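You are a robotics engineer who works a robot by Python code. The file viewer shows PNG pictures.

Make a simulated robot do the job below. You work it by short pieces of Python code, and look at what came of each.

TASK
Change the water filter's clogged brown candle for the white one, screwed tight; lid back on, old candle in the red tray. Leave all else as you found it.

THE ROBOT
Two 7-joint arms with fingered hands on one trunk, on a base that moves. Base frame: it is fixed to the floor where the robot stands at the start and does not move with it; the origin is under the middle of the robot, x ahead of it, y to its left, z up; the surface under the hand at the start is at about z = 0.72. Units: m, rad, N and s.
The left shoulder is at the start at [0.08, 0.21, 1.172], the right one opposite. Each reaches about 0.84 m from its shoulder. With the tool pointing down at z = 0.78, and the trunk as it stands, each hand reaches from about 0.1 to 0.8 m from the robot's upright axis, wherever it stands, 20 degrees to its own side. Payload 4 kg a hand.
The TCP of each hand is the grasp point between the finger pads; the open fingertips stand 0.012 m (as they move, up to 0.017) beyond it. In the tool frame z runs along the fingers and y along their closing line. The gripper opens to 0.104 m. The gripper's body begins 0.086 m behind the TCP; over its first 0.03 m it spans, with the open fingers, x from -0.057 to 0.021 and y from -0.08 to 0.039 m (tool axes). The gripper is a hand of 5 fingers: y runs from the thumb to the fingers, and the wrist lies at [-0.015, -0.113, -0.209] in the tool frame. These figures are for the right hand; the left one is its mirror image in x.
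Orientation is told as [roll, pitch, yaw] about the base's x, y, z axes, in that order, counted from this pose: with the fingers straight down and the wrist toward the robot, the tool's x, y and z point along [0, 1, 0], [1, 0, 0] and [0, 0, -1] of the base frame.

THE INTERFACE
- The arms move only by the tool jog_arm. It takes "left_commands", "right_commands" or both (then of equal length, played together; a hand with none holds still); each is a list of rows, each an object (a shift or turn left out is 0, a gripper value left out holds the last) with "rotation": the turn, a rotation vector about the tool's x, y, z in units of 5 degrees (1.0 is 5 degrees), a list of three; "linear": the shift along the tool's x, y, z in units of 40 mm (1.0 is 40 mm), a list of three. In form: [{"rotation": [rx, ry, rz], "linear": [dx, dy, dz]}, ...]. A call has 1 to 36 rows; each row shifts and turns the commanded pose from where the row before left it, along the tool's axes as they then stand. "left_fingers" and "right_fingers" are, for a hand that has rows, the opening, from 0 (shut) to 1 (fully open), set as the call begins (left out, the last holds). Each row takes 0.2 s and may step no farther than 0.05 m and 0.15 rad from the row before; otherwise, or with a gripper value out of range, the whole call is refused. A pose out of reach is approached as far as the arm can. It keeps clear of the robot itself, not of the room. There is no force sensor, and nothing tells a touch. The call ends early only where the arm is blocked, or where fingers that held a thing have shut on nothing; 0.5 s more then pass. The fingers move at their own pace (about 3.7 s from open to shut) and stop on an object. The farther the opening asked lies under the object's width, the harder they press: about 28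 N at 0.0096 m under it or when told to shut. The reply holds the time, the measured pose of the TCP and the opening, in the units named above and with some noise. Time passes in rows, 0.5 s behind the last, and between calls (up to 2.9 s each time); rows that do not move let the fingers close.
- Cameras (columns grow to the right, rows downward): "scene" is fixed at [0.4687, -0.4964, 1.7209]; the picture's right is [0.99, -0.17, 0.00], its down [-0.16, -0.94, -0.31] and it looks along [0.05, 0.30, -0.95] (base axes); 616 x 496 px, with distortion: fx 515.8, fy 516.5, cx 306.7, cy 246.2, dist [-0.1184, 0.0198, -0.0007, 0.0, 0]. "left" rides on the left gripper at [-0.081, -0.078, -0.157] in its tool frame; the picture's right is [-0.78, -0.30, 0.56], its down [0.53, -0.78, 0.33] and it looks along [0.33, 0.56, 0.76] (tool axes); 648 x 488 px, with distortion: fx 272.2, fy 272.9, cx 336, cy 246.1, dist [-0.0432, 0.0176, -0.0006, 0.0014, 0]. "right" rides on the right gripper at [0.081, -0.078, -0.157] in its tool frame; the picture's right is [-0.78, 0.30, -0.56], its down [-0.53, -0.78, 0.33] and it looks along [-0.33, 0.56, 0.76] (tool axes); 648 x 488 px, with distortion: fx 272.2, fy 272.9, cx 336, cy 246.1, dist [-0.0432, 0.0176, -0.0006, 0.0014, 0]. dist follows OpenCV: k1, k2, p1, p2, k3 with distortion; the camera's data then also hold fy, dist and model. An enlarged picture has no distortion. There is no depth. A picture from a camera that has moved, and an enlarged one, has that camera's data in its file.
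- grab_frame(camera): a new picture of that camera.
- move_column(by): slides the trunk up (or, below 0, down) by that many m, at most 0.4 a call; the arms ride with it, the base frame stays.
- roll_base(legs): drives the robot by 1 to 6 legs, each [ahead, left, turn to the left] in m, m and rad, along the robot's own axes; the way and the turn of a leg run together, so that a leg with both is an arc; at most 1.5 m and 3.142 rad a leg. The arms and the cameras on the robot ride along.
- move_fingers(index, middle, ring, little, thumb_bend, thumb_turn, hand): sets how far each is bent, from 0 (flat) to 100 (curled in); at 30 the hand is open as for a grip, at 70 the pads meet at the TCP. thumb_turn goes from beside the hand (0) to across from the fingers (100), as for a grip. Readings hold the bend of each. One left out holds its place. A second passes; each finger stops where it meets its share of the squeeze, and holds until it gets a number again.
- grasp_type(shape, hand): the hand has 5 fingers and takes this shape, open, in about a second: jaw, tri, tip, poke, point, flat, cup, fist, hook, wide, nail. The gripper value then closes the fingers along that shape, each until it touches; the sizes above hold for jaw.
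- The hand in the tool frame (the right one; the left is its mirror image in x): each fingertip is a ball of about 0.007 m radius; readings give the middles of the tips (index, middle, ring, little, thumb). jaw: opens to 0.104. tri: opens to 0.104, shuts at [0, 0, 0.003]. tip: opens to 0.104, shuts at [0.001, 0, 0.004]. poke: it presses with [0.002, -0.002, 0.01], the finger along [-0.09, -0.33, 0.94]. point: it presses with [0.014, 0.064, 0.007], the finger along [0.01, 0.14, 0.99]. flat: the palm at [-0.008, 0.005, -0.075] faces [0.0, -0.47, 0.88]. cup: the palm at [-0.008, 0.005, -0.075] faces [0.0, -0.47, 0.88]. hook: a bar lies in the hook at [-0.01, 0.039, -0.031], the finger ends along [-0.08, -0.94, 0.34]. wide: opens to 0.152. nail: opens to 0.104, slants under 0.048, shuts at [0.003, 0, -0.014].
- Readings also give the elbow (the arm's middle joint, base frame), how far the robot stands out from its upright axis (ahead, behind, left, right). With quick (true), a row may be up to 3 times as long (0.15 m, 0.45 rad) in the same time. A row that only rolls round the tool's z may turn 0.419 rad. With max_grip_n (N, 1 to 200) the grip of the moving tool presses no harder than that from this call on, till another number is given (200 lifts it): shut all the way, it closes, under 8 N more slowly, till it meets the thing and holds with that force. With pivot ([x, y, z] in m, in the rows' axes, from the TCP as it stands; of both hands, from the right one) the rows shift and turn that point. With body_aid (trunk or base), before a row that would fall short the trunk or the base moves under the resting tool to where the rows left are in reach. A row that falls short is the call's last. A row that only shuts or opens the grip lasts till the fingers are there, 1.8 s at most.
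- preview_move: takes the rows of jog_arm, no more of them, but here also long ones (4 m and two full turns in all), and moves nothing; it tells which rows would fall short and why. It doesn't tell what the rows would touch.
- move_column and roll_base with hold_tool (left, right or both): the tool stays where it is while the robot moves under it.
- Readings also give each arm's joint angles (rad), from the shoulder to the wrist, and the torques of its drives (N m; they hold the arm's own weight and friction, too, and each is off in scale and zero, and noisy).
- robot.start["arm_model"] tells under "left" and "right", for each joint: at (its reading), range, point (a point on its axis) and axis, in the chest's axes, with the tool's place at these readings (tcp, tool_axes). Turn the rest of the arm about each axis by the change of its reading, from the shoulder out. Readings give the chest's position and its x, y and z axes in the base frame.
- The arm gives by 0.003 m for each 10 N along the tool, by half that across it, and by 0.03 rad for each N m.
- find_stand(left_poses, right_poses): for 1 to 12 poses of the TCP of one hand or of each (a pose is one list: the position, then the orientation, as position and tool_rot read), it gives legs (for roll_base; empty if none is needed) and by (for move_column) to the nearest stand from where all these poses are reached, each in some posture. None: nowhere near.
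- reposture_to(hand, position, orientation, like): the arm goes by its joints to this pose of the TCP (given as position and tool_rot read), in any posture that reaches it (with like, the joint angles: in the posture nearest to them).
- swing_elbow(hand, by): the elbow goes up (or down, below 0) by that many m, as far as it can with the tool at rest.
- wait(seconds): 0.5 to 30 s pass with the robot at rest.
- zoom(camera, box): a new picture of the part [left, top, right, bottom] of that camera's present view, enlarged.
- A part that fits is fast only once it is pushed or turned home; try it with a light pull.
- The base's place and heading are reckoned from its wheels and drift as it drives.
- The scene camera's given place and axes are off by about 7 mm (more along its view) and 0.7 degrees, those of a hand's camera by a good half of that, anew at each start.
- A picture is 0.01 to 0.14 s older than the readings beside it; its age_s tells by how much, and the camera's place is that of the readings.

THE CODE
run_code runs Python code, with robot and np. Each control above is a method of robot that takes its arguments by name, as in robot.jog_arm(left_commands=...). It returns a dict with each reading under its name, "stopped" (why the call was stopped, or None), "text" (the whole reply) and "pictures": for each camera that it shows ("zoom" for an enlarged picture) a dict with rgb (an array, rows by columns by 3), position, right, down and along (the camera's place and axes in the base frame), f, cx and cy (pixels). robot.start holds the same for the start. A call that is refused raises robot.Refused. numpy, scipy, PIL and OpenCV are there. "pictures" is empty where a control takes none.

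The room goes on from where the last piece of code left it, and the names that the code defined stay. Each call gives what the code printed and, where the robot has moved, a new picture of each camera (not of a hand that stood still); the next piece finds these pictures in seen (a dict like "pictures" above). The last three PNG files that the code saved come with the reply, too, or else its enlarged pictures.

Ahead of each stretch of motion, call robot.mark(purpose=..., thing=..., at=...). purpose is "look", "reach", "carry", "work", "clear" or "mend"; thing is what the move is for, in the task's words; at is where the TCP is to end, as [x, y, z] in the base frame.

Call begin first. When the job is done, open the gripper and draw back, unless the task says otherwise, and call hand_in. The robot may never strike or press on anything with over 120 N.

Request:
begin()

```text
The code runs in /workdir/runs/start0.
time_s: 0.0
left_position: [0.5368, -0.0683, 1.1305]
left_tool_rot: [0.002, 0.0, 0.001]
left_opening: 0.1037
left_shape: jaw
left_bend: [30.0, 30.0, 30.0, 30.0, 30.0, 97.0]
left_fingertips: [[-0.0061, 0.0584, 0.0033], [0.0107, 0.0585, 0.0047], [0.0276, 0.0603, 0.0003], [0.0434, 0.0568, -0.0186], [0.0003, -0.0585, 0.0028]]
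left_joint angles: [-0.618, 1.316, -0.056, 1.258, -0.353, -2.012, 0.403]
left_joint torques: [0.23, 13.24, -1.59, 2.78, -0.29, 1.19, 0.15]
left_elbow: [0.3144, 0.0437, 1.0754]
right_position: [0.4046, -0.4333, 1.0773]
right_tool_rot: [0.003, 0.002, 0.0]
right_opening: 0.1039
right_shape: jaw
right_bend: [30.0, 30.0, 30.0, 30.0, 30.0, 97.0]
right_fingertips: [[0.0055, 0.0576, 0.0025], [-0.0114, 0.0594, 0.0039], [-0.0284, 0.059, 0.0006], [-0.0428, 0.0563, -0.0197], [0.0002, -0.0594, 0.0019]]
right_joint angles: [1.229, 1.089, -0.456, 1.826, 1.042, -2.014, -0.028]
right_joint torques: [-0.43, 11.54, 3.0, 2.72, 0.2, 0.62, -0.12]
right_elbow: [0.1551, -0.4546, 1.0174]
trunk travel left (down, up): [-0.547, 0.293]
robot x, y, heading: [0.0016, 0.0008, 0.001]
stands out: [0.614, 0.27, 0.298, 0.527]
chest position: [0.0035, -0.0023, 1.1725]
chest axes: [[1.0, 0.0, -0.0025], [0.0, 1.0, 0.0018], [0.0025, -0.0018, 1.0]]
at 0 s; pictures: scene, right, left
```

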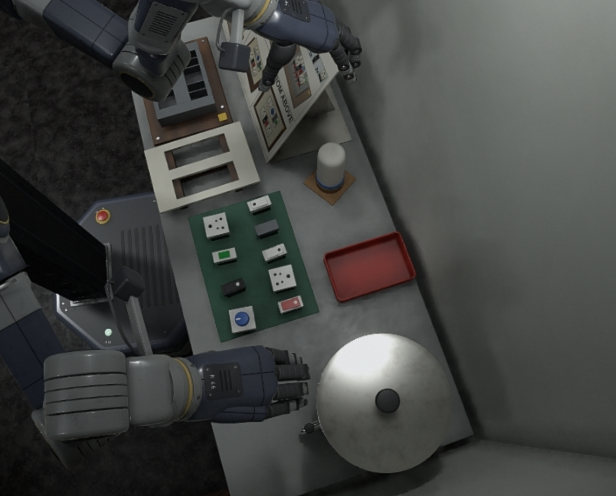

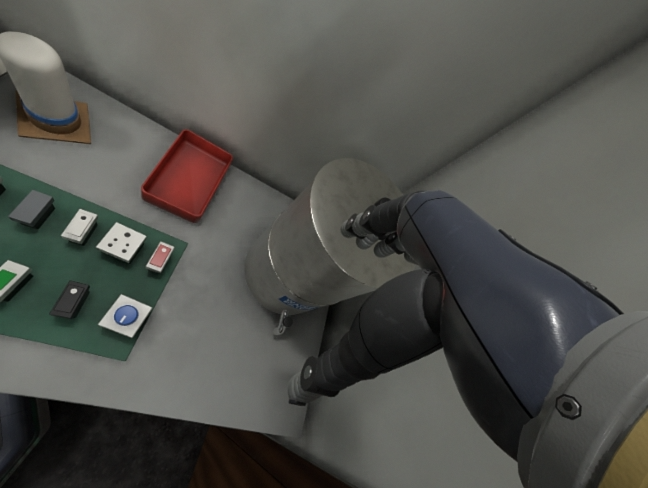

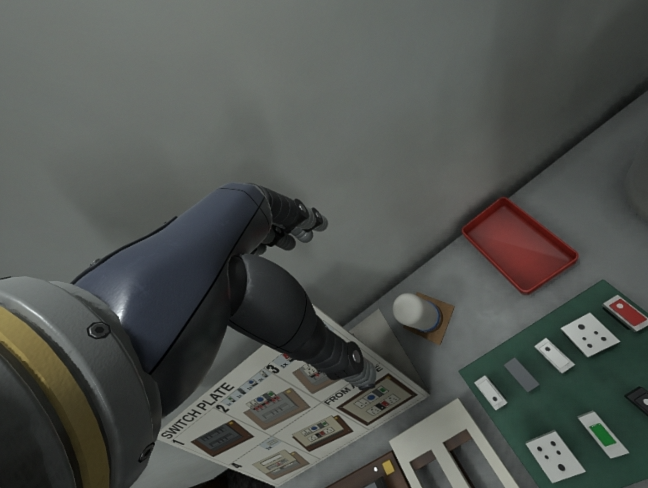

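```python
import json
print(robot.start.keys())
for k,v in robot.start['pictures'].items():
    print(k,{a:(b if a!='rgb' else b.shape) for a,b in v.items()})
print(json.dumps(robot.start['arm_model'],default=lambda o:o.tolist()))
from PIL import Image
z1=robot.zoom(camera='scene',box=[280,310,490,490])
z2=robot.zoom(camera='scene',box=[280,120,440,320])
z3=robot.zoom(camera='right',box=[220,140,440,350])
print(z1['pictures']['zoom'].keys(), z1['pictures']['zoom']['rgb'].shape)
```

```text
dict_keys(['stopped', 'text', 'time_s', 'left_position', 'left_tool_rot', 'left_opening', 'left_shape', 'left_bend', 'left_fingertips', 'left_joint angles', 'left_joint torques', 'left_elbow', 'right_position', 'right_tool_rot', 'right_opening', 'right_shape', 'right_bend', 'right_fingertips', 'right_joint angles', 'right_joint torques', 'right_elbow', 'trunk travel left (down, up)', 'robot x, y, heading', 'stands out', 'chest position', 'chest axes', 'pictures', 'arm_model'])
scene {'position': array([ 0.4687, -0.4964,  1.7209]), 'right': array([ 0.986 , -0.1669,  0.    ]), 'down': array([-0.1589, -0.9383, -0.3072]), 'along': array([ 0.0513,  0.3029, -0.9516]), 'f': 515.8, 'cx': 306.7, 'cy': 246.2, 'fy': 516.5, 'dist': array([-0.1184,  0.0198, -0.0007,  0.    ,  0.    ]), 'model': 'radial', 'age_s': 0.044, 'rgb': (496, 616, 3)}
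right {'position': array([ 0.3265, -0.3515,  1.2344]), 'right': array([ 0.297 , -0.7767,  0.5556]), 'down': array([-0.7766, -0.535 , -0.3328]), 'along': array([ 0.5556, -0.3325, -0.7621]), 'f': 272.2, 'cx': 336.0, 'cy': 246.1, 'fy': 272.9, 'dist': array([-0.0432,  0.0176, -0.0006,  0.0014,  0.    ]), 'model': 'radial', 'age_s': 0.038, 'rgb': (488, 648, 3)}
left {'position': array([ 0.4595, -0.1485,  1.2876]), 'right': array([-0.2952, -0.7757, -0.5578]), 'down': array([-0.7776,  0.5343, -0.3316]), 'along': array([ 0.5552,  0.3359, -0.7609]), 'f': 272.2, 'cx': 336.0, 'cy': 246.1, 'fy': 272.9, 'dist': array([-0.0432,  0.0176, -0.0006,  0.0014,  0.    ]), 'model': 'radial', 'age_s': 0.048, 'rgb': (488, 648, 3)}
{"left": {"at": [-0.61802, 1.31615, -0.0562, 1.25891, -0.35238, -2.01254, 0.403], "range": [[-1.8675, 1.8675], [-1.15192, 2.16421], [-2.56563, 2.56563], [0.03491, 2.56563], [-2.86234, 2.86234], [-2.00713, 2.00713], [-3.00197, 3.00197]], "point": [[0.077, 0.2123, 0.0699], [0.0771, 0.2122, -0.0001], [0.1482, 0.1616, -0.0225], [0.3105, 0.0476, -0.0941], [0.3353, 0.0232, -0.0024], [0.4178, -0.0487, 0.1697], [0.4601, -0.0488, 0.114]], "axis": [[-0.0025, 0.0018, 1.0], [-0.5794, -0.815, 0.0001], [-0.7893, 0.5612, 0.249], [-0.5899, -0.8056, -0.0543], [-0.4041, 0.3528, -0.8439], [-0.3123, -0.9204, -0.2352], [-0.6044, 0.0015, 0.7967]], "slides": [false, false, false, false, false, false, false], "tcp": [0.5319, -0.0641, -0.0391], "tool_axes": [[-0.0002, 1.0, -0.002], [1.0, 0.0002, 0.0032], [0.0032, -0.002, -1.0]]}, "right": {"at": [1.22801, 1.08961, -0.45623, 1.82527, 1.04214, -2.01411, -0.02793], "range": [[-1.8675, 1.8675], [-1.15192, 2.16421], [-2.56563, 2.56563], [0.03491, 2.56563], [-2.86234, 2.86234], [-2.00713, 2.00713], [-3.00197, 3.00197]], "point": [[0.077, -0.2077, 0.0707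], [0.0771, -0.2078, 0.0007], [0.104, -0.2831, -0.0408], [0.1558, -0.4537, -0.1534], [0.1913, -0.4386, -0.0633], [0.2851, -0.4435, 0.1178], [0.3274, -0.4436, 0.0621]], "axis": [[0.0025, -0.0018, -1.0], [-0.9418, -0.3361, -0.0017], [0.299, -0.8357, -0.4605], [-0.778, -0.493, 0.3895], [0.4595, -0.0237, 0.8879], [-0.0224, -0.9996, -0.0151], [0.6049, -0.0015, -0.7963]], "slides": [false, false, false, false, false, false, false], "tcp": [0.3994, -0.4288, -0.091], "tool_axes": [[0.0002, 1.0, -0.0017], [1.0, -0.0002, 0.0039], [0.0039, -0.0017, -1.0]]}}
dict_keys(['position', 'right', 'down', 'along', 'f', 'cx', 'cy', 'age_s', 'rgb']) (500, 616, 3)
at 0 s; pictures: 002_zoom.png, 003_zoom.png, 004_zoom.png
```

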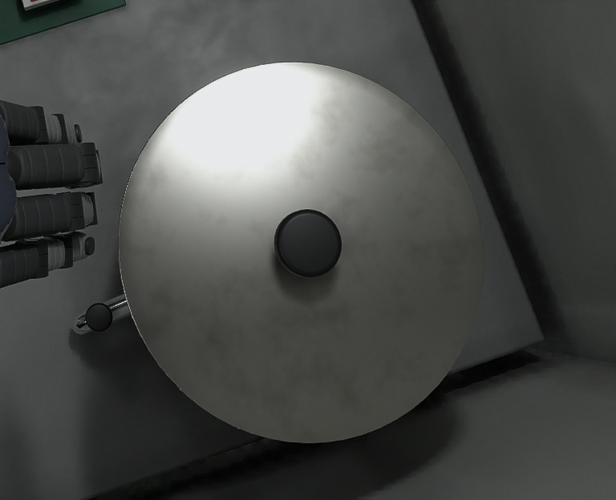

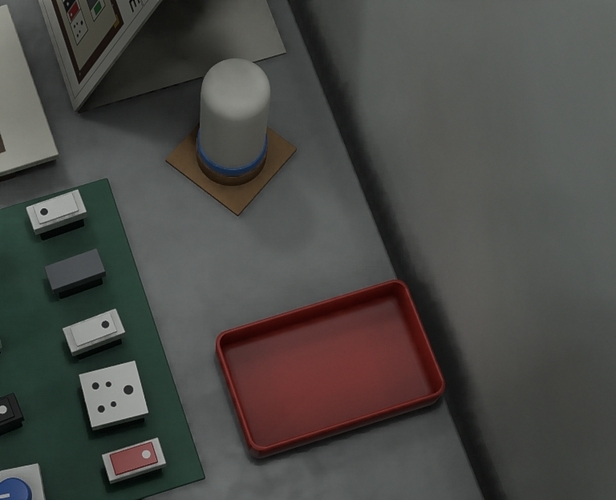

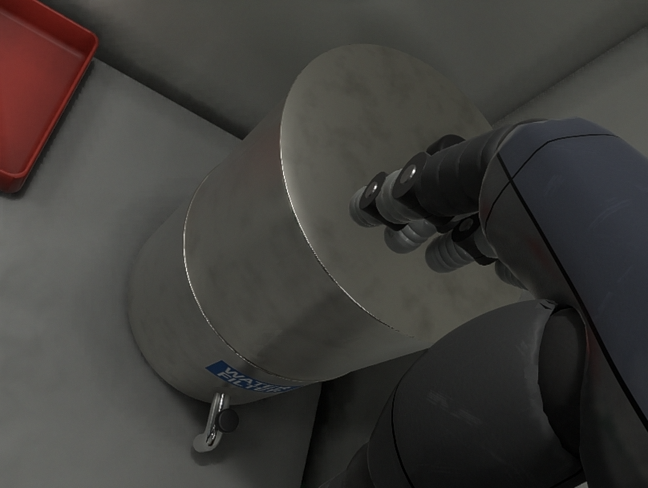

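```python
import cv2
from scipy.spatial.transform import Rotation as Rot
from scipy.optimize import least_squares
np.set_printoptions(precision=4,suppress=True,linewidth=160)
def ray(p,u,v):
    fy=p.get('fy',p['f'])
    K=np.array([[p['f'],0,p['cx']],[0,fy,p['cy']],[0,0,1.]])
    d=p.get('dist',None)
    if d is None: x,y=(u-p['cx'])/p['f'],(v-p['cy'])/fy
    else: x,y=cv2.undistortPointsIter(np.array([[[u,v]]],float),K,np.array(d,float),None,None,(cv2.TERM_CRITERIA_COUNT|cv2.TERM_CRITERIA_EPS,100,1e-9))[0,0]
    r=np.array(p['right'])*x+np.array(p['down'])*y+np.array(p['along'])
    return np.array(p['position'],float),r/np.linalg.norm(r)
def atz(p,u,v,z):
    o,r=ray(p,u,v); return o+r*(z-o[2])/r[2]
def proj(p,P):
    P=np.atleast_2d(P)-np.array(p['position'])
    x=P@p['right'];y=P@p['down'];z=P@p['along']
    x=x/z;y=y/z
    d=p.get('dist',None)
    if d is not None:
        k1,k2,p1,p2,k3=d; r2=x*x+y*y; s=1+k1*r2+k2*r2**2+k3*r2**3
        x,y=x*s+2*p1*x*y+p2*(r2+2*x*x), y*s+p1*(r2+2*y*y)+2*p2*x*y
    return np.stack([p['f']*x+p['cx'],p.get('fy',p['f'])*y+p['cy']],1)
def tri(*obs):
    A=np.zeros((3,3));b=np.zeros(3);rs=[]
    for p,u,v in obs:
        o,r=ray(p,u,v);M=np.eye(3)-np.outer(r,r);A+=M;b+=M@o;rs.append((o,M))
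    X=np.linalg.solve(A,b)
    return X,[float(np.linalg.norm(M@(X-o))) for o,M in rs]
S0=robot.start['pictures']
def zm(cam,box):
    return robot.zoom(camera=cam,box=box)['pictures']['zoom']
Z1,Z2,Z3=[z['pictures']['zoom'] for z in (z1,z2,z3)]
Za=zm('scene',[295,130,375,210])
Zb=zm('right',[0,20,140,160])
Zc=zm('left',[380,275,470,355])
for z in (Za,Zb,Zc): print({a:(b if a!='rgb' else b.shape) for a,b in z.items()})
```

```text
{'position': array([ 0.4687, -0.4964,  1.7209]), 'right': array([ 0.986 , -0.1669,  0.    ]), 'down': array([-0.1589, -0.9383, -0.3072]), 'along': array([ 0.0513,  0.3029, -0.9516]), 'f': 3197.6, 'cx': 130.9, 'cy': 724.7, 'age_s': 0.044, 'rgb': (500, 616, 3)}
{'position': array([ 0.3265, -0.3515,  1.2344]), 'right': array([ 0.297 , -0.7767,  0.5556]), 'down': array([-0.7766, -0.535 , -0.3328]), 'along': array([ 0.5556, -0.3325, -0.7621]), 'f': 922.0, 'cx': 1178.1, 'cy': 784.6, 'age_s': 0.038, 'rgb': (488, 648, 3)}
{'position': array([ 0.4595, -0.1485,  1.2876]), 'right': array([-0.2952, -0.7757, -0.5578]), 'down': array([-0.7776,  0.5343, -0.3316]), 'along': array([ 0.5552,  0.3359, -0.7609]), 'f': 1631.1, 'cx': -214.5, 'cy': -172.9, 'age_s': 0.048, 'rgb': (488, 648, 3)}
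at 0 s; pictures: 005_zoom.png, 006_zoom.png, 007_zoom.png
```

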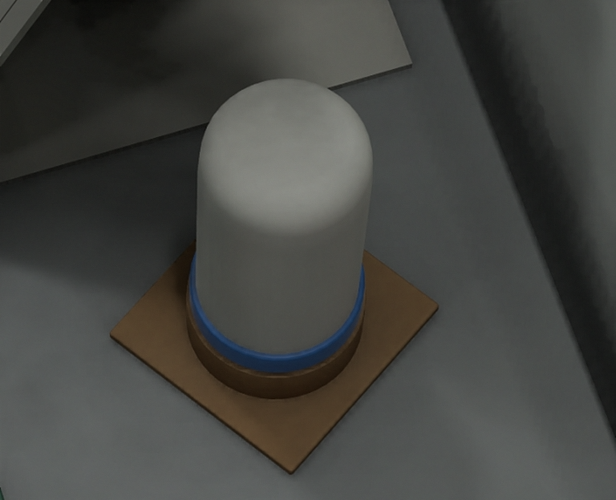

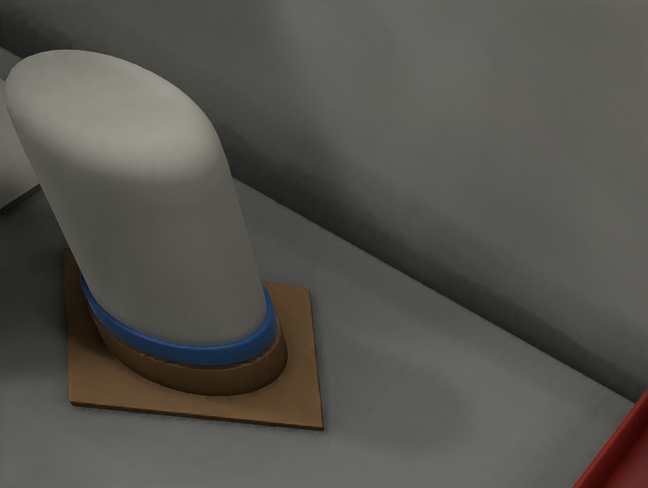

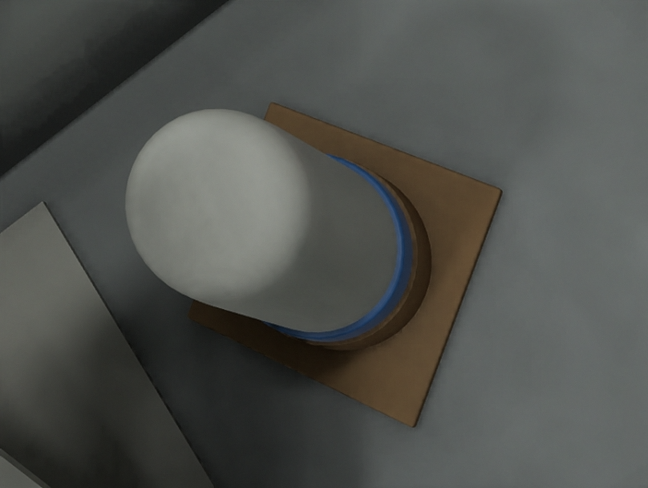

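```python
for a,b,c in [((110,334),(70,403),(414,425)),((291,471),(324,428),(502,190)),((438,305),(309,289),(271,102))]:
    print(tri((Za,*a),(Zb,*b),(Zc,*c)), tri((Zb,*b),(Zc,*c)))
print(tri((Za,411,64),(Zc,44,202)))
Zd=zm('scene',[180,180,340,350])
Ze=zm('right',[0,120,260,380])
Zf=zm('left',[440,180,648,488])
```

```text
(array([ 0.5388, -0.0271,  0.7129]), [0.007042997534933515, 0.007273669500166813, 0.0025731276690553425]) (array([ 0.5371, -0.0259,  0.7197]), [0.003957803485520733, 0.003957803485520444])
(array([ 0.592, -0.088,  0.712]), [0.006440480598645982, 0.006439250689030287, 0.0020485186771785754]) (array([ 0.5896, -0.0869,  0.72  ]), [0.0031381631572337163, 0.0031381631572336087])
(array([ 0.6531, -0.0358,  0.7148]), [0.0071722021385968214, 0.006529072074781575, 0.002444293057988755]) (array([ 0.6504, -0.0346,  0.7217]), [0.0031139308760046837, 0.00311393087600471])
(array([0.6687, 0.0648, 0.6926]), [0.003412749882815359, 0.0034127498828155464])
at 0 s; pictures: 008_zoom.png, 009_zoom.png, 010_zoom.png
```

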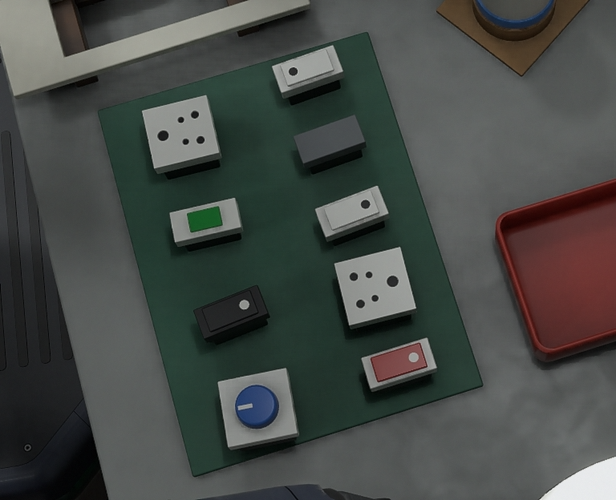

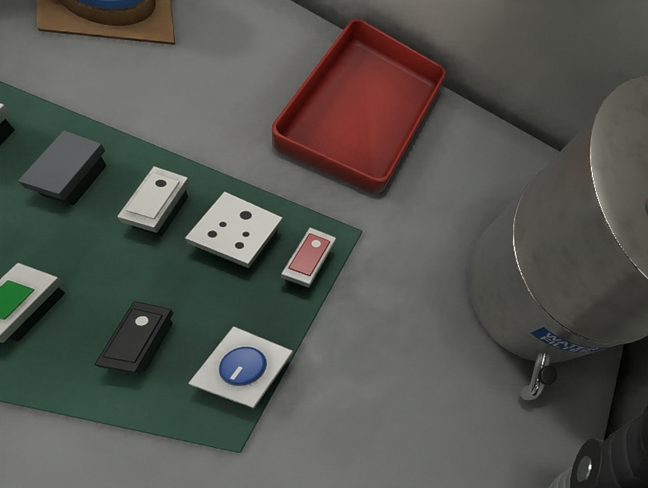

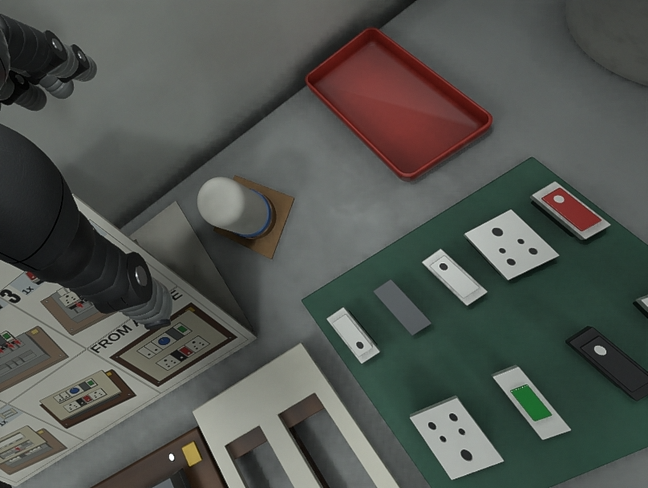

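```python
CAL={c:np.zeros(6) for c in ('scene','right','left')}
def corr(p,c,par=None):
    par=CAL[c] if par is None else par
    R=np.stack([p['right'],p['down'],p['along']],1)
    U,_,Vt=np.linalg.svd(R);R=U@Vt
    R2=R@Rot.from_rotvec(par[:3]).as_matrix()
    q=dict(p);q['position']=np.array(p['position'])+R@par[3:]
    q['right'],q['down'],q['along']=R2.T
    return q
OBS=[]
def ob(name,*lst):
    for c,p,u,v in lst: OBS.append((name,c,p,u,v))
s,r,l='scene','right','left'
ob('c1',(s,Za,110,334),(r,Zb,70,403),(l,Zc,414,425))
ob('c2',(s,Za,291,471),(r,Zb,324,428),(l,Zc,502,190))
ob('c3',(s,Za,438,305),(r,Zb,309,289),(l,Zc,271,102))
ob('e1',(s,Za,411,64),(l,Zc,44,202))
ob('m1',(s,Zd,483,385),(r,Ze,362,231),(l,Zf,531,157))
ob('m2',(s,Zd,368,32),(l,Zf,302,300))
ob('m3',(s,Zd,194,476),(r,Ze,241,451))
ob('red',(s,Zd,413,357),(r,Ze,316,243),(l,Zf,559,199))
ob('sock',(s,Zd,392,281),(r,Ze,246,215),(l,Zf,497,232))
ob('wsw',(s,Zd,365,204),(r,Ze,161,183),(l,Zf,444,267))
ob('bsw',(s,Zd,244,304),(r,Ze,142,321),(l,Zf,600,350))
ob('wsw2',(s,Zd,293,71),(l,Zf,360,345))
ob('sock2',(s,Zd,163,135),(l,Zf,466,455))
ob('tap',(s,Z1,99,317),(r,Z3,228,420))
PTS={}
def bundle(extra=None,verbose=True):
    names=sorted({o[0] for o in OBS})
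    X0=[tri(*[(o[2],o[3],o[4]) for o in OBS if o[0]==n])[0] for n in names]
    cams=['scene','right','left']
    def res(x):
        out=[]
        par={c:x[6*i:6*i+6] for i,c in enumerate(cams)}
        X=dict(zip(names,x[18:].reshape(-1,3)))
        cache={}
        for n,c,p,u,v in OBS:
            if id(p) not in cache: cache[id(p)]=corr(p,c,par[c])
            sg=np.hypot(1.0,p['f']*(0.0005 if c=='scene' else 0.0015))
            out+=list((proj(cache[id(p)],X[n])[0]-[u,v])/sg)
        for c in cams:
            k=1 if c=='scene' else 0.55
            out+=list(par[c][:3]/(k*0.0075))+list(par[c][3:]/(k*np.array([.0045,.0045,.007])))
        out+=[(X['m1'][2]-X['m2'][2])/.0005,(X['m1'][2]-X['m3'][2])/.0005,(X['c1'][2]-X['c2'][2])/.0005,(X['c1'][2]-X['c3'][2])/.0005,(X['c1'][2]-X['m1'][2]-0.001)/.002,(X['e1'][2]-X['m1'][2])/.002]
        if extra: out+=list(extra(par,X))
        return np.array(out)
    sol=least_squares(res,np.concatenate([np.zeros(18),np.ravel(X0)]),x_scale=0.01)
    for i,c in enumerate(cams): CAL[c]=sol.x[6*i:6*i+6]
    PTS.update(zip(names,sol.x[18:].reshape(-1,3)))
    if verbose:
        print('cost',sol.cost,'maxres',np.abs(sol.fun).max())
        for c in cams: print(c,CAL[c])
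        for n in names: print(n,PTS[n])
    return sol
sol=bundle()
```

```text
cost 3.707002320625774 maxres 1.061060414249218
scene [ 0.0048 -0.0025 -0.0012 -0.0001 -0.0029 -0.0008]
right [ 0.0005  0.0022 -0.0005  0.001  -0.0002  0.0041]
left [-0.0007  0.0011  0.0024 -0.0001  0.0013 -0.0022]
bsw [ 0.3749 -0.2331  0.753 ]
c1 [ 0.5376 -0.0268  0.717 ]
c2 [ 0.5902 -0.088   0.717 ]
c3 [ 0.6518 -0.0351  0.717 ]
e1 [0.6606 0.0595 0.7158]
m1 [ 0.5239 -0.3055  0.7156]
m2 [ 0.4856 -0.0353  0.7156]
m3 [ 0.324  -0.334   0.7156]
red [ 0.48   -0.2868  0.7541]
sock [ 0.4745 -0.2327  0.7496]
sock2 [ 0.334  -0.1036  0.7493]
tap [ 0.4672 -0.5191  0.7759]
wsw [ 0.4643 -0.1778  0.7545]
wsw2 [ 0.4293 -0.0729  0.7534]
at 0 s; pictures: none, as the robot has not moved
```

```python
from PIL import ImageDraw
def circ(c,rad,n=360):
    t=np.linspace(0,2*np.pi,n,endpoint=False)
    return np.stack([c[0]+rad*np.cos(t),c[1]+rad*np.sin(t),np.full(n,c[2])],1)
def fitcircle(obs,x0,fixz=None):
    def res(x):
        out=[]
        z=x[2] if fixz is None else fixz
        for c,p,pts in obs:
            q=corr(p,c)
            for u,v in pts:
                P=atz(q,u,v,z); out.append(np.hypot(*(P[:2]-x[:2]))-x[3])
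        if fixz is not None: out.append(x[2]-fixz)
        return out
    so=least_squares(res,x0,x_scale=0.01); return so.x,np.abs(so.fun).max()
lidS=[(119,240),(296,62),(305,443),(487,250),(160,122),(430,117),(175,385),(450,375)]
lidR=[(280,145),(288,95),(310,62),(358,44),(400,53),(290,200),(320,262),(360,305),(400,333),(450,83)]
print('lid',fitcircle([(s,Z1,lidS),(r,Z3,lidR)],[.6,-.5,.95,.1]))
print('seam',[fitcircle([(r,Z3,[(184,250),(190,205),(205,177),(195,297),(220,335),(260,368),(300,381)])],[.6,-.5,z,.1],z) for z in (0.8,0.82,0.84,0.86)])
print('base',fitcircle([(r,Z3,[(128,300),(133,265),(135,340),(155,370),(190,397)]),(l,Zf,[(567,15),(580,52),(610,75),(640,84)])],[.6,-.5,.715,.1],.715))
for z in (0.97,1.0,1.03): print(z,fitcircle([(s,Z1,[(274,243),(342,243),(308,209),(308,278)])],[.6,-.5,z,.02],z))
q=corr(Z2,s)
print('tray',[atz(q,*p,0.74) for p in [(213,335),(405,277),(448,398),(252,456)]])
q=corr(Ze,r)
print('tray',[atz(q,*p,0.74) for p in [(268,132),(354,16),(449,68),(383,184)]])
q=corr(S0['scene'],s)
print('table',[atz(q,*p,0.715) for p in [(473,437),(417,283),(340,85),(193,350),(230,495),(133,100)]])
q=corr(S0['right'],r)
print('table',[atz(q,*p,0.715) for p in [(303,437),(0,392),(328,310),(232,165),(295,197)]])
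```

```text
lid (array([ 0.5777, -0.4957,  0.9891,  0.0951]), np.float64(0.0010962288648866947))
seam [(array([ 0.6125, -0.5145,  0.8   ,  0.1059]), np.float64(0.00048361306853601793)), (array([ 0.5994, -0.507 ,  0.82  ,  0.101 ]), np.float64(0.0004612189567537728)), (array([ 0.5862, -0.4996,  0.84  ,  0.0961]), np.float64(0.00043882558412521033)), (array([ 0.5731, -0.4921,  0.86  ,  0.0912]), np.float64(0.00041643054690360115))]
base (array([ 0.579 , -0.4942,  0.715 ,  0.0906]), np.float64(0.0022099210827845744))
0.97 (array([ 0.5833, -0.4959,  0.97  ,  0.0178]), np.float64(0.0002496081093319065))
1.0 (array([ 0.5788, -0.4958,  1.    ,  0.0171]), np.float64(0.00023966060170333217))
1.03 (array([ 0.5742, -0.4957,  1.03  ,  0.0164]), np.float64(0.00022970603147455873))
tray [array([ 0.5489, -0.1966,  0.74  ]), array([ 0.7125, -0.1737,  0.74  ]), array([ 0.7236, -0.279 ,  0.74  ]), array([ 0.5617, -0.2992,  0.74  ])]
tray [array([ 0.5517, -0.1968,  0.74  ]), array([ 0.7159, -0.1724,  0.74  ]), array([ 0.734 , -0.2741,  0.74  ]), array([ 0.5663, -0.2967,  0.74  ])]
table [array([ 0.768 , -0.5916,  0.715 ]), array([ 0.7285, -0.2814,  0.715 ]), array([0.6627, 0.2074, 0.715 ]), array([ 0.268 , -0.3405,  0.715 ]), array([ 0.3048, -0.6151,  0.715 ]), array([0.1821, 0.2519, 0.715 ])]
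table [array([ 0.3128, -0.6536,  0.715 ]), array([ 0.2528, -0.2425,  0.715 ]), array([ 0.5502, -0.6175,  0.715 ]), array([ 0.7276, -0.279 ,  0.715 ]), array([ 0.7585, -0.4327,  0.715 ])]
at 0 s; pictures: none, as the robot has not moved
```

```python
Zg=zm('right',[335,170,405,240])
# wall corner (vertical line) from two cameras
def vline(obs):
    A=[];b=[]
    for c,p,u,v in obs:
        o,d=ray(corr(p,c),u,v); n=np.array([-d[1],d[0]]);n/=np.linalg.norm(n);A.append(n);b.append(n@o[:2])
    return np.linalg.lstsq(np.array(A),np.array(b),rcond=None)[0]
print('corner',vline([(s,S0['scene'],600,457),(s,S0['scene'],520,445),(r,S0['right'],640,42),(r,S0['right'],480,143)]))
def overlay(c,p,curves,name,scale=1):
    q=corr(p,c); im=Image.fromarray(p['rgb']).resize((p['rgb'].shape[1]*scale,p['rgb'].shape[0]*scale),Image.BICUBIC); d=ImageDraw.Draw(im)
    for C in curves:
        for u,v in proj(q,C): d.point(((u+.5)*scale-.5,(v+.5)*scale-.5),fill=(255,255,0))
    if name: im.save(name)
    return im
print('blue top',fitcircle([(s,Za,[(196,295),(210,327),(240,348),(277,355),(315,347),(345,325),(360,290)]),(r,Zb,[(92,292),(120,320),(160,339),(205,346),(245,338),(266,315)]),(l,Zc,[(350,163),(385,195),(400,245),(388,292),(355,322),(310,332)])],[.595,-.03,.75,.025]))
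print('ring bottom',fitcircle([(s,Za,[(190,338),(215,378),(272,398),(325,383),(358,345)]),(r,Zb,[(115,358),(160,385),(220,395),(270,382),(287,352)]),(l,Zc,[(415,203),(431,255),(415,308),(370,344)])],[.595,-.03,.72,.025]))
```

```text
corner [ 0.7922 -0.6041]
blue top (array([ 0.5941, -0.0322,  0.7506,  0.0278]), np.float64(0.0007795143166356606))
ring bottom (array([ 0.5947, -0.0308,  0.7188,  0.0305]), np.float64(0.0008426902049306663))
at 0 s; pictures: 011_zoom.png
```

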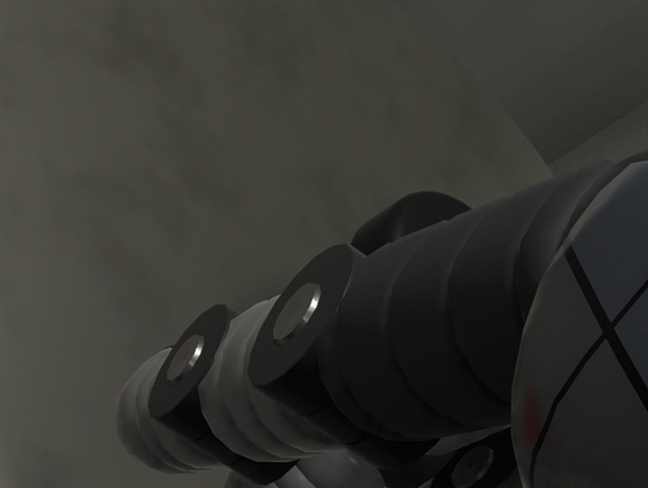

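```python
qs=corr(Z1,s)
cur=[]
for z in (1.01,1.02,1.03,1.04):
    c=atz(qs,308,243.5,z);cur.append(circ(c,0.0165));print(c)
overlay(r,Zg,cur,'a.png')
W=np.array([0.5945,-0.0315])
def candle_model(W,ztop,R=0.0275,rr=0.012,zb=0.7506):
    cur=[circ([*W,zb],R)]
    for a in np.radians([0,30,60,90]): cur.append(circ([*W,ztop-rr+rr*np.sin(a)],R-rr+rr*np.cos(a)))
    return cur
overlay(r,Zb,candle_model(W,0.835),'b.png');overlay(s,Za,candle_model(W,0.835),'c.png')
```

```text
[ 0.5772 -0.4959  1.01  ]
[ 0.5757 -0.4959  1.02  ]
[ 0.5742 -0.4958  1.03  ]
[ 0.5727 -0.4958  1.04  ]
at 0 s; pictures: a.png, b.png, c.png
```

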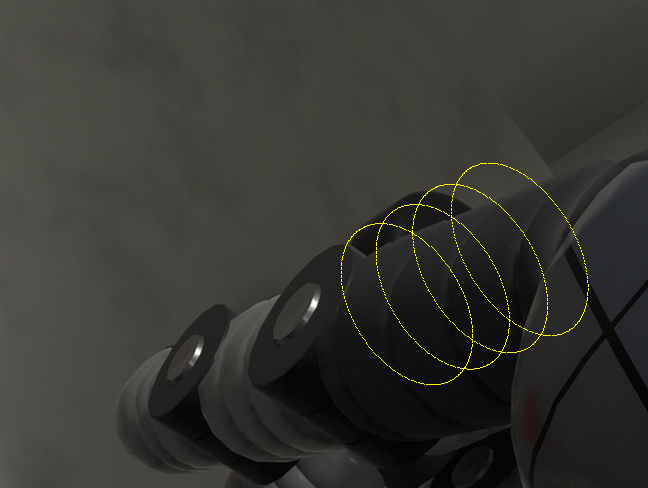

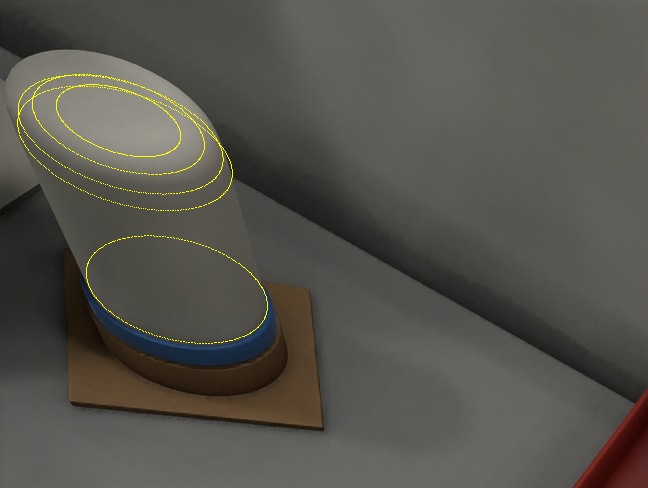

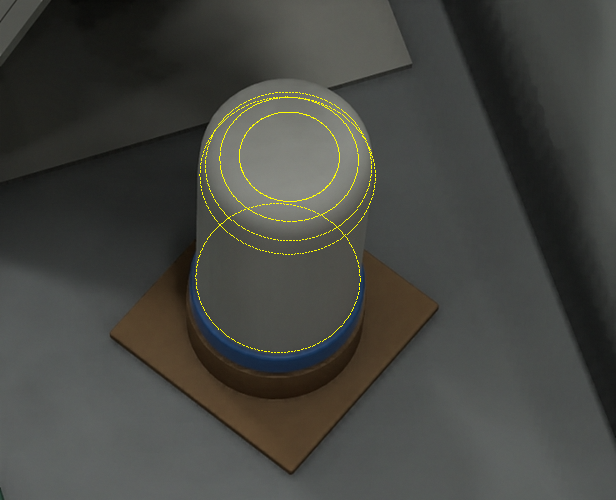

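```python
AM=robot.start['arm_model']
R0=np.array([[0,1,0],[1,0,0],[0,0,-1.]]).T
def Rtool(rpy): return Rot.from_euler('xyz',rpy).as_matrix()@R0
def rpy_of(R): return Rot.from_matrix(R@R0.T).as_euler('xyz')
def Ryaw(deg): return Rtool([0,0,np.radians(deg)])
def fk(h,q):
    m=AM[h];R=np.eye(3);t=np.zeros(3);pts=[]
    for i in range(7):
        a=np.array(m['axis'][i]);a=a/np.linalg.norm(a);p=np.array(m['point'][i])
        pts.append(R@p+t)
        Ri=Rot.from_rotvec(a*(q[i]-m['at'][i])).as_matrix()
        t=R@(p-Ri@p)+t;R=R@Ri
    return R@np.array(m['tcp'])+t,R@np.array(m['tool_axes']).T,np.array(pts)
def ik(h,P,R,chest,q0,w=0.002):
    lo,hi=np.array(AM[h]['range']).T
    mid=(lo+hi)/2;half=(hi-lo)/2
    def res(q):
        p,Rr,_=fk(h,q)
        return np.concatenate([p+chest-P,0.3*Rot.from_matrix(Rr@R.T).as_rotvec(),w*(q-q0),0.002*((q-mid)/half)**5])
    so=least_squares(res,np.clip(q0,lo+1e-3,hi-1e-3),bounds=(lo,hi))
    return so.x,np.linalg.norm(so.fun[:6]),fk(h,so.x)[2]+chest
q0=np.array(robot.start['right_joint angles'])
for up in (0.1,0.2,0.28):
    ch=np.array([0.0035,-0.0023,1.1725+up]);print('up',up)
    for seq in ([0,20,40,60],[-20,-40,-60,-80,-100,-120,-140]):
        q=q0
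        for y in seq:
            q,e,pts=ik('right',np.array([.578,-.495,.93]),Ryaw(y),ch,q)
            print(y,q.round(2),round(e,4),'elbow',pts[3].round(2),'wrist',pts[5].round(2))
print(robot.preview_move(right_commands=[{'linear':[0,1,0],'rotation':[0,0,1]}])['text'])
```

```text
up 0.1
0 [ 0.98  0.88 -0.67  1.01  0.77 -1.16 -0.45] 0.0 elbow [ 0.19 -0.4   1.07] wrist [ 0.46 -0.51  1.14]
20 [ 0.94  0.98 -0.62  0.8   1.   -1.25 -0.92] 0.0 elbow [ 0.21 -0.41  1.09] wrist [ 0.48 -0.55  1.14]
40 [ 0.85  1.14 -0.57  0.46  1.14 -1.38 -1.38] 0.0 elbow [ 0.25 -0.42  1.13] wrist [ 0.5  -0.58  1.14]
60 [ 0.72  1.33 -0.54  0.03  1.17 -1.49 -1.84] 0.0113 elbow [ 0.29 -0.41  1.19] wrist [ 0.52 -0.59  1.14]
-20 [ 0.97  0.82 -0.72  1.14  0.49 -1.14  0.04] 0.0 elbow [ 0.19 -0.39  1.06] wrist [ 0.47 -0.47  1.14]
-40 [ 0.89  0.8  -0.71  1.17  0.21 -1.22  0.49] 0.0 elbow [ 0.2  -0.38  1.05] wrist [ 0.48 -0.43  1.14]
-60 [ 0.79  0.83 -0.7   1.11  0.01 -1.37  0.89] 0.0 elbow [ 0.22 -0.37  1.06] wrist [ 0.51 -0.4   1.14]
-80 [ 0.66  0.9  -0.66  0.97 -0.1  -1.52  1.24] 0.0 elbow [ 0.25 -0.36  1.07] wrist [ 0.54 -0.39  1.14]
-100 [ 0.53  1.01 -0.59  0.72 -0.15 -1.64  1.55] 0.0 elbow [ 0.29 -0.34  1.1 ] wrist [ 0.58 -0.38  1.14]
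-120 [ 0.4   1.19 -0.52  0.33 -0.13 -1.67  1.85] 0.0001 elbow [ 0.33 -0.33  1.15] wrist [ 0.62 -0.39  1.14]
-140 [ 0.34  1.34 -0.47  0.03 -0.08 -1.68  2.14] 0.0188 elbow [ 0.35 -0.32  1.19] wrist [ 0.63 -0.4   1.14]
up 0.2
0 [ 0.92  0.79 -0.66  0.78  0.81 -0.91 -0.62] 0.0001 elbow [ 0.19 -0.38  1.15] wrist [ 0.46 -0.51  1.14]
20 [ 0.86  0.93 -0.57  0.51  1.05 -1.04 -1.15] 0.0 elbow [ 0.22 -0.39  1.18] wrist [ 0.48 -0.55  1.14]
40 [ 0.73  1.15 -0.46  0.03  1.16 -1.16 -1.69] 0.0058 elbow [ 0.27 -0.4   1.24] wrist [ 0.5  -0.57  1.14]
60 [ 0.72  1.17 -0.49  0.03  1.13 -1.32 -1.94] 0.0345 elbow [ 0.28 -0.39  1.24] wrist [ 0.5  -0.57  1.15]
-20 [ 0.93  0.73 -0.73  0.91  0.48 -0.87 -0.03] 0.0 elbow [ 0.18 -0.37  1.14] wrist [ 0.47 -0.47  1.14]
-40 [ 0.84  0.69 -0.69  0.95  0.13 -0.94  0.5 ] 0.0 elbow [ 0.19 -0.35  1.13] wrist [ 0.48 -0.43  1.14]
-60 [ 0.73  0.73 -0.67  0.89 -0.09 -1.09  0.97] 0.0 elbow [ 0.21 -0.34  1.14] wrist [ 0.51 -0.4   1.14]
-80 [ 0.59  0.82 -0.63  0.72 -0.18 -1.25  1.35] 0.0 elbow [ 0.25 -0.34  1.16] wrist [ 0.54 -0.39  1.14]
-100 [ 0.45  0.98 -0.57  0.41 -0.18 -1.35  1.68] 0.0 elbow [ 0.29 -0.32  1.19] wrist [ 0.58 -0.38  1.14]
-120 [ 0.33  1.16 -0.52  0.03 -0.13 -1.37  1.97] 0.0135 elbow [ 0.33 -0.31  1.24] wrist [ 0.61 -0.39  1.14]
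-140 [ 0.35  1.18 -0.46  0.03 -0.08 -1.5   2.22] 0.0416 elbow [ 0.33 -0.31  1.24] wrist [ 0.61 -0.4   1.16]
up 0.28
0 [ 0.79  0.82 -0.57  0.41  0.97 -0.68 -0.89] 0.0001 elbow [ 0.22 -0.37  1.24] wrist [ 0.46 -0.51  1.14]
20 [ 0.71  1.01 -0.39  0.03  1.15 -0.83 -1.52] 0.0073 elbow [ 0.26 -0.38  1.28] wrist [ 0.47 -0.54  1.14]
40 [ 0.72  1.03 -0.4   0.03  1.13 -1.01 -1.78] 0.0347 elbow [ 0.26 -0.38  1.28] wrist [ 0.47 -0.55  1.15]
60 [ 0.71  1.06 -0.42  0.03  1.09 -1.17 -2.02] 0.0616 elbow [ 0.27 -0.38  1.29] wrist [ 0.48 -0.55  1.17]
-20 [ 0.83  0.73 -0.71  0.6   0.56 -0.6  -0.13] 0.0001 elbow [ 0.2  -0.36  1.22] wrist [ 0.47 -0.47  1.14]
-40 [ 0.75  0.7  -0.67  0.65  0.09 -0.67  0.55] 0.0 elbow [ 0.2  -0.34  1.21] wrist [ 0.48 -0.43  1.14]
-60 [ 0.63  0.74 -0.66  0.57 -0.14 -0.83  1.09] 0.0 elbow [ 0.23 -0.33  1.22] wrist [ 0.51 -0.4   1.14]
-80 [ 0.47  0.87 -0.64  0.32 -0.19 -0.97  1.5 ] 0.0001 elbow [ 0.27 -0.32  1.25] wrist [ 0.54 -0.39  1.14]
-100 [ 0.34  1.01 -0.6   0.03 -0.16 -1.05  1.81] 0.0144 elbow [ 0.31 -0.3   1.28] wrist [ 0.57 -0.38  1.15]
-120 [ 0.34  1.04 -0.55  0.03 -0.12 -1.21  2.05] 0.0419 elbow [ 0.31 -0.3   1.29] wrist [ 0.57 -0.38  1.16]
-140 [ 0.35  1.06 -0.49  0.03 -0.07 -1.35  2.28] 0.0683 elbow [ 0.32 -0.31  1.29] wrist [ 0.58 -0.39  1.17]
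every row is in reach
right fingertips at the last pose, as now bent (base frame): [[0.502, -0.431, 1.075], [0.501, -0.448, 1.074], [0.5, -0.465, 1.078], [0.497, -0.48, 1.097], [0.385, -0.427, 1.076]]
at 0 s; pictures: scene
```

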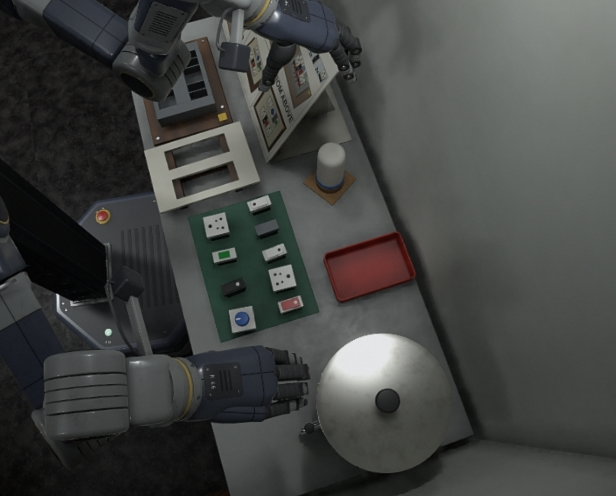

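```python
def Rtilt(yaw,tilt): # tilt about the closing line, index side goes up
    return Ryaw(yaw)@Rot.from_rotvec([0,np.radians(tilt),0]).as_matrix()
print(Rtilt(-82,65))
for up in (0.08,0.12,0.16):
    ch=np.array([0.0035,-0.0023,1.1725+up]);print('up',up);q=q0
    for nm,P,R in [('knob',[.578,-.495,1.08],Ryaw(0)),('lidup',[.385,-.43,1.08],Ryaw(0)),('liddown',[.385,-.43,.75],Ryaw(0)),('c25',[.578,-.495,.93],Ryaw(25)),('c-100',[.578,-.495,.93],Ryaw(-100)),('up-80',[.578,-.495,1.12],Ryaw(-80)),('up-30',[.578,-.495,1.12],Ryaw(-30)),('up20',[.578,-.495,1.12],Ryaw(20)),('tray',[.6,-.243,.78],Rtilt(-82,65)),('white-40',[.5945,-.0315,.82],Ryaw(-40)),('white0',[.5945,-.0315,.82],Ryaw(0)),('white40',[.5945,-.0315,.82],Ryaw(40))]:
        q,e,pts=ik('right',np.array(P),R,ch,q)
        print(nm,q.round(2),round(e,4),'elbow',pts[3].round(2),'wrist',pts[5].round(2))
```

```text
[[ 0.4185  0.1392  0.8975]
 [ 0.0588 -0.9903  0.1261]
 [ 0.9063  0.     -0.4226]]
up 0.08
knob [ 0.98  1.18 -0.62  1.11  0.87 -1.48 -0.28] 0.0 elbow [ 0.22 -0.44  1.12] wrist [ 0.46 -0.51  1.29]
lidup [ 1.49  0.89 -0.76  1.95  1.04 -1.79 -0.09] 0.0 elbow [ 0.08 -0.44  1.05] wrist [ 0.27 -0.45  1.29]
liddown [ 1.47  0.09 -0.63  1.45  0.57 -1.12 -0.98] 0.0 elbow [ 0.07 -0.22  0.95] wrist [ 0.27 -0.45  0.96]
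c25 [ 0.89  1.01 -0.48  0.76  0.95 -1.36 -1.02] 0.0001 elbow [ 0.23 -0.41  1.08] wrist [ 0.48 -0.56  1.14]
c-100 [ 0.55  1.04 -0.63  0.76 -0.11 -1.69  1.54] 0.0001 elbow [ 0.29 -0.35  1.09] wrist [ 0.58 -0.38  1.14]
up-80 [ 0.66  1.29 -0.63  1.04  0.06 -1.91  1.07] 0.0 elbow [ 0.3  -0.39  1.16] wrist [ 0.54 -0.39  1.33]
up-30 [ 0.88  1.21 -0.59  1.23  0.5  -1.62  0.29] 0.0 elbow [ 0.25 -0.43  1.13] wrist [ 0.47 -0.45  1.33]
up20 [ 0.9   1.32 -0.47  0.88  0.99 -1.63 -0.69] 0.0 elbow [ 0.25 -0.44  1.16] wrist [ 0.48 -0.55  1.33]
tray [ 0.21  0.18 -0.49  1.    1.74  0.74 -0.04] 0.0001 elbow [ 0.12 -0.23  0.96] wrist [ 0.39 -0.16  0.85]
white-40 [-0.46  0.71 -0.14  0.84  2.61  1.37 -1.81] 0.0001 elbow [ 0.25 -0.13  1.01] wrist [0.5  0.03 1.03]
white0 [-0.42  0.53  0.05  1.12  2.86  1.06 -2.71] 0.0001 elbow [ 0.2  -0.15  0.98] wrist [ 0.48 -0.05  1.03]
white40 [-0.43  0.47 -0.11  1.11  2.86  0.89 -3.  ] 0.1216 elbow [ 0.19 -0.16  0.98] wrist [ 0.45 -0.01  1.  ]
up 0.12
knob [ 0.98  1.09 -0.63  1.12  0.83 -1.42 -0.31] 0.0 elbow [ 0.21 -0.43  1.14] wrist [ 0.46 -0.51  1.29]
lidup [ 1.47  0.72 -0.73  1.95  0.9  -1.78 -0.22] 0.0 elbow [ 0.09 -0.4   1.06] wrist [ 0.27 -0.45  1.29]
liddown [ 1.44  0.09 -0.62  1.31  0.61 -1.   -1.05] 0.0 elbow [ 0.07 -0.22  0.99] wrist [ 0.27 -0.45  0.96]
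c25 [ 0.88  0.98 -0.49  0.68  0.96 -1.27 -1.09] 0.0001 elbow [ 0.23 -0.4   1.11] wrist [ 0.48 -0.56  1.14]
c-100 [ 0.54  1.01 -0.66  0.68 -0.1  -1.59  1.59] 0.0001 elbow [ 0.28 -0.35  1.12] wrist [ 0.58 -0.38  1.14]
up-80 [ 0.68  1.21 -0.67  1.07  0.06 -1.85  1.12] 0.0 elbow [ 0.29 -0.39  1.17] wrist [ 0.54 -0.39  1.33]
up-30 [ 0.91  1.12 -0.64  1.26  0.49 -1.55  0.3 ] 0.0 elbow [ 0.23 -0.43  1.15] wrist [ 0.47 -0.45  1.33]
up20 [ 0.92  1.24 -0.51  0.91  1.   -1.57 -0.72] 0.0 elbow [ 0.24 -0.44  1.18] wrist [ 0.48 -0.55  1.33]
tray [ 0.12  0.24 -0.45  0.78  1.6   0.75  0.19] 0.0001 elbow [ 0.13 -0.23  1.  ] wrist [ 0.39 -0.16  0.85]
white-40 [-0.5   0.71 -0.06  0.71  2.55  1.25 -1.75] 0.0001 elbow [ 0.24 -0.13  1.05] wrist [0.5  0.03 1.03]
white0 [-0.42  0.52  0.05  1.    2.84  0.93 -2.67] 0.0001 elbow [ 0.2  -0.16  1.02] wrist [ 0.48 -0.05  1.03]
white40 [-0.42  0.47 -0.11  0.97  2.86  0.75 -3.  ] 0.1148 elbow [ 0.19 -0.16  1.02] wrist [ 0.45 -0.02  1.  ]
up 0.16
knob [ 0.99  1.01 -0.65  1.11  0.81 -1.35 -0.35] 0.0 elbow [ 0.21 -0.42  1.16] wrist [ 0.46 -0.51  1.29]
lidup [ 1.43  0.55 -0.67  1.94  0.76 -1.74 -0.36] 0.0 elbow [ 0.09 -0.35  1.07] wrist [ 0.27 -0.45  1.29]
liddown [ 1.4   0.12 -0.6   1.15  0.68 -0.88 -1.13] 0.0 elbow [ 0.07 -0.23  1.03] wrist [ 0.27 -0.45  0.96]
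c25 [ 0.85  0.96 -0.48  0.57  0.98 -1.19 -1.18] 0.0001 elbow [ 0.23 -0.39  1.15] wrist [ 0.48 -0.56  1.14]
c-100 [ 0.52  0.99 -0.71  0.57 -0.06 -1.49  1.65] 0.0001 elbow [ 0.29 -0.34  1.16] wrist [ 0.58 -0.38  1.14]
up-80 [ 0.71  1.14 -0.74  1.07  0.08 -1.79  1.17] 0.0 elbow [ 0.27 -0.4   1.2 ] wrist [ 0.54 -0.39  1.33]
up-30 [ 0.96  1.06 -0.73  1.27  0.5  -1.46  0.33] 0.0 elbow [ 0.22 -0.43  1.17] wrist [ 0.47 -0.45  1.33]
up20 [ 0.95  1.17 -0.57  0.92  1.02 -1.49 -0.74] 0.0 elbow [ 0.23 -0.44  1.2 ] wrist [ 0.48 -0.55  1.33]
tray [ 0.01  0.34 -0.41  0.49  1.47  0.78  0.45] 0.0001 elbow [ 0.17 -0.22  1.04] wrist [ 0.39 -0.16  0.85]
white-40 [-0.54  0.75  0.05  0.52  2.43  1.12 -1.67] 0.0001 elbow [ 0.24 -0.11  1.1 ] wrist [0.5  0.03 1.03]
white0 [-0.45  0.53  0.12  0.86  2.78  0.8  -2.64] 0.0001 elbow [ 0.2  -0.15  1.06] wrist [ 0.48 -0.05  1.03]
white40 [-0.41  0.51 -0.1   0.79  2.86  0.61 -3.  ] 0.1072 elbow [ 0.2  -0.16  1.06] wrist [ 0.46 -0.02  1.  ]
at 0 s; pictures: none, as the robot has not moved
```

```python
from scipy.spatial.transform import Slerp
from scipy.interpolate import PchipInterpolator
ST={'last':robot.start}
def meas(h='right',rep=None):
    rep=rep or ST['last']; return np.array(rep[h+'_position']),Rtool(rep[h+'_tool_rot'])
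def show(rep,h='right'):
    ST['last']=rep
    print('t',rep['time_s'],'stopped',rep['stopped'],'pos',rep[h+'_position'],'rot',np.degrees(rep[h+'_tool_rot']).round(1),'open',rep[h+'_opening'],'bend',rep[h+'_bend'])
    print('   q',rep[h+'_joint angles'],'tau',rep[h+'_joint torques'],'elbow',rep[h+'_elbow'],'chest',rep['chest position'])
def plan(P0,Ra,wps,v=0.035,w=0.12,ease=True):
    """smooth path through waypoints (P,R); returns list of poses, one per row"""
    Ps=[np.array(P0,float)]+[np.array(p,float) for p,_ in wps];Rs=[Ra]+[R for _,R in wps]
    rv=np.array([Rot.from_matrix(R@Ra.T).as_rotvec() for R in Rs])
    d=[max(np.linalg.norm(Ps[i+1]-Ps[i])/v,Rot.from_matrix(Rs[i].T@Rs[i+1]).magnitude()/w,1e-3) for i in range(len(wps))]
    t=np.concatenate([[0],np.cumsum(d)])
    f=PchipInterpolator(t,np.hstack([np.array(Ps),rv]))
    tt=np.linspace(0,t[-1],600);X=f(tt);RR=Rot.from_rotvec(X[:,3:])
    ds=np.maximum(np.linalg.norm(np.diff(X[:,:3],axis=0),axis=1)/v,(RR[1:]*RR[:-1].inv()).magnitude()/w)
    S=np.concatenate([[0],np.cumsum(ds)])
    n=int(np.ceil(S[-1]+(1.0 if ease else 0)-1e-6));n=max(n,1)
    wt=np.ones(n)
    if ease and n>2: wt[0]=wt[-1]=0.5
    ss=np.cumsum(wt)/wt.sum()*S[-1]
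    X=f(np.interp(ss,S,tt))
    return [(x[:3],Rot.from_rotvec(x[3:]).as_matrix()@Ra) for x in X]
def to_rows(P,R,poses):
    rows=[]
    for P2,R2 in poses:
        rows.append({'linear':(R.T@(P2-P)/0.04).tolist(),'rotation':(Rot.from_matrix(R.T@R2).as_rotvec()/np.radians(5)).tolist()})
        P,R=P2,R2
    return rows
CMD={'right':meas('right'),'left':meas('left')}
def play(poses,h='right',fingers=None,**kw):
    rows=to_rows(*CMD[h],poses)
    a={h+'_commands':rows}
    if fingers is not None: a[h+'_fingers']=fingers
    rep=robot.jog_arm(**a,**kw);show(rep,h)
    CMD[h]=poses[-1] if not rep['stopped'] else meas(h)
    P,R=meas(h);print('   rows',len(rows),'err mm',((P-poses[-1][0])*1000).round(1),'deg',np.degrees(Rot.from_matrix(R@poses[-1][1].T).as_rotvec()).round(2))
    return rep
def go(wps,h='right',fingers=None,v=0.035,w=0.12,ease=True,**kw):
    return play(plan(*CMD[h],wps,v,w,ease),h,fingers,**kw)
def prev(wps,h='right',v=0.035,w=0.12):
    rows=to_rows(*CMD[h],plan(*CMD[h],wps,v,w));print(len(rows),'rows')
    print(robot.preview_move(**{h+'_commands':rows})['text'])
robot.mark(purpose='reach',thing='lid of the water filter',at=[0.576,-0.494,1.026])
rep=robot.move_column(by=0.10);show(rep)
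CMD={'right':meas('right'),'left':meas('left')}
rep=go([([0.52,-0.478,1.135],Ryaw(0)),([0.576,-0.494,1.075],Ryaw(0))],fingers=0.7)
print(rep['text'])
```

```text
t 1.8 stopped None pos [0.405, -0.4336, 1.176] rot [0.3 0.2 0. ] open 0.1039 bend [30.0, 30.0, 30.0, 30.0, 30.0, 97.0]
   q [1.229, 1.087, -0.457, 1.826, 1.04, -2.014, -0.028] tau [-0.99, 11.97, 3.1, 2.59, 0.25, 0.46, -0.1] elbow [0.1548, -0.4545, 1.1172] chest [0.0033, -0.0029, 1.272]
t 4.0 stopped None pos [0.5752, -0.4931, 1.0768] rot [-0.1 -0.1  0.1] open 0.0748 bend [42.0, 42.0, 42.0, 42.0, 41.0, 99.0]
   q [1.047, 1.161, -0.756, 1.161, 0.941, -1.41, -0.241] tau [-0.29, 14.32, 4.08, 5.24, 0.31, 0.64, -0.1] elbow [0.2009, -0.4509, 1.1403] chest [0.0035, -0.003, 1.2722]
   rows 8 err mm [-0.8  0.9  1.8] deg [-0.11 -0.11  0.06]
time_s: 4.0
left_position: [0.5376, -0.0691, 1.2301]
left_tool_rot: [0.002, 0.0, 0.001]
left_opening: 0.1037
left_shape: jaw
left_bend: [30.0, 30.0, 30.0, 30.0, 30.0, 97.0]
left_fingertips: [[-0.0061, 0.0584, 0.0033], [0.0107, 0.0585, 0.0047], [0.0276, 0.0603, 0.0003], [0.0434, 0.0568, -0.0186], [0.0003, -0.0585, 0.0028]]
left_joint angles: [-0.62, 1.316, -0.056, 1.262, -0.354, -2.016, 0.403]
left_joint torques: [0.39, 13.52, -1.55, 2.61, -0.28, 1.28, 0.15]
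left_elbow: [0.3136, 0.0469, 1.1775]
right_position: [0.5752, -0.4931, 1.0768]
right_tool_rot: [-0.002, -0.002, 0.001]
right_opening: 0.0748
right_shape: jaw
right_bend: [42.0, 42.0, 42.0, 42.0, 41.0, 99.0]
right_fingertips: [[0.0057, 0.0433, 0.004], [-0.0113, 0.0437, 0.0044], [-0.0266, 0.0442, 0.0002], [-0.0426, 0.0462, -0.0124], [-0.0001, -0.0432, 0.0034]]
right_joint angles: [1.047, 1.161, -0.756, 1.161, 0.941, -1.41, -0.241]
right_joint torques: [-0.29, 14.32, 4.08, 5.24, 0.31, 0.64, -0.1]
right_elbow: [0.2009, -0.4509, 1.1403]
right joints allow a turn about the tool's z of: [2.269, -1.047]
trunk travel left (down, up): [-0.647, 0.193]
robot x, y, heading: [0.0016, 0.0008, 0.001]
stands out: [0.648, 0.27, 0.298, 0.555]
chest position: [0.0035, -0.003, 1.2722]
chest axes: [[1.0, 0.0, -0.0027], [0.0, 1.0, 0.0019], [0.0027, -0.0019, 1.0]]
at 4 s; pictures: scene, right, left
```

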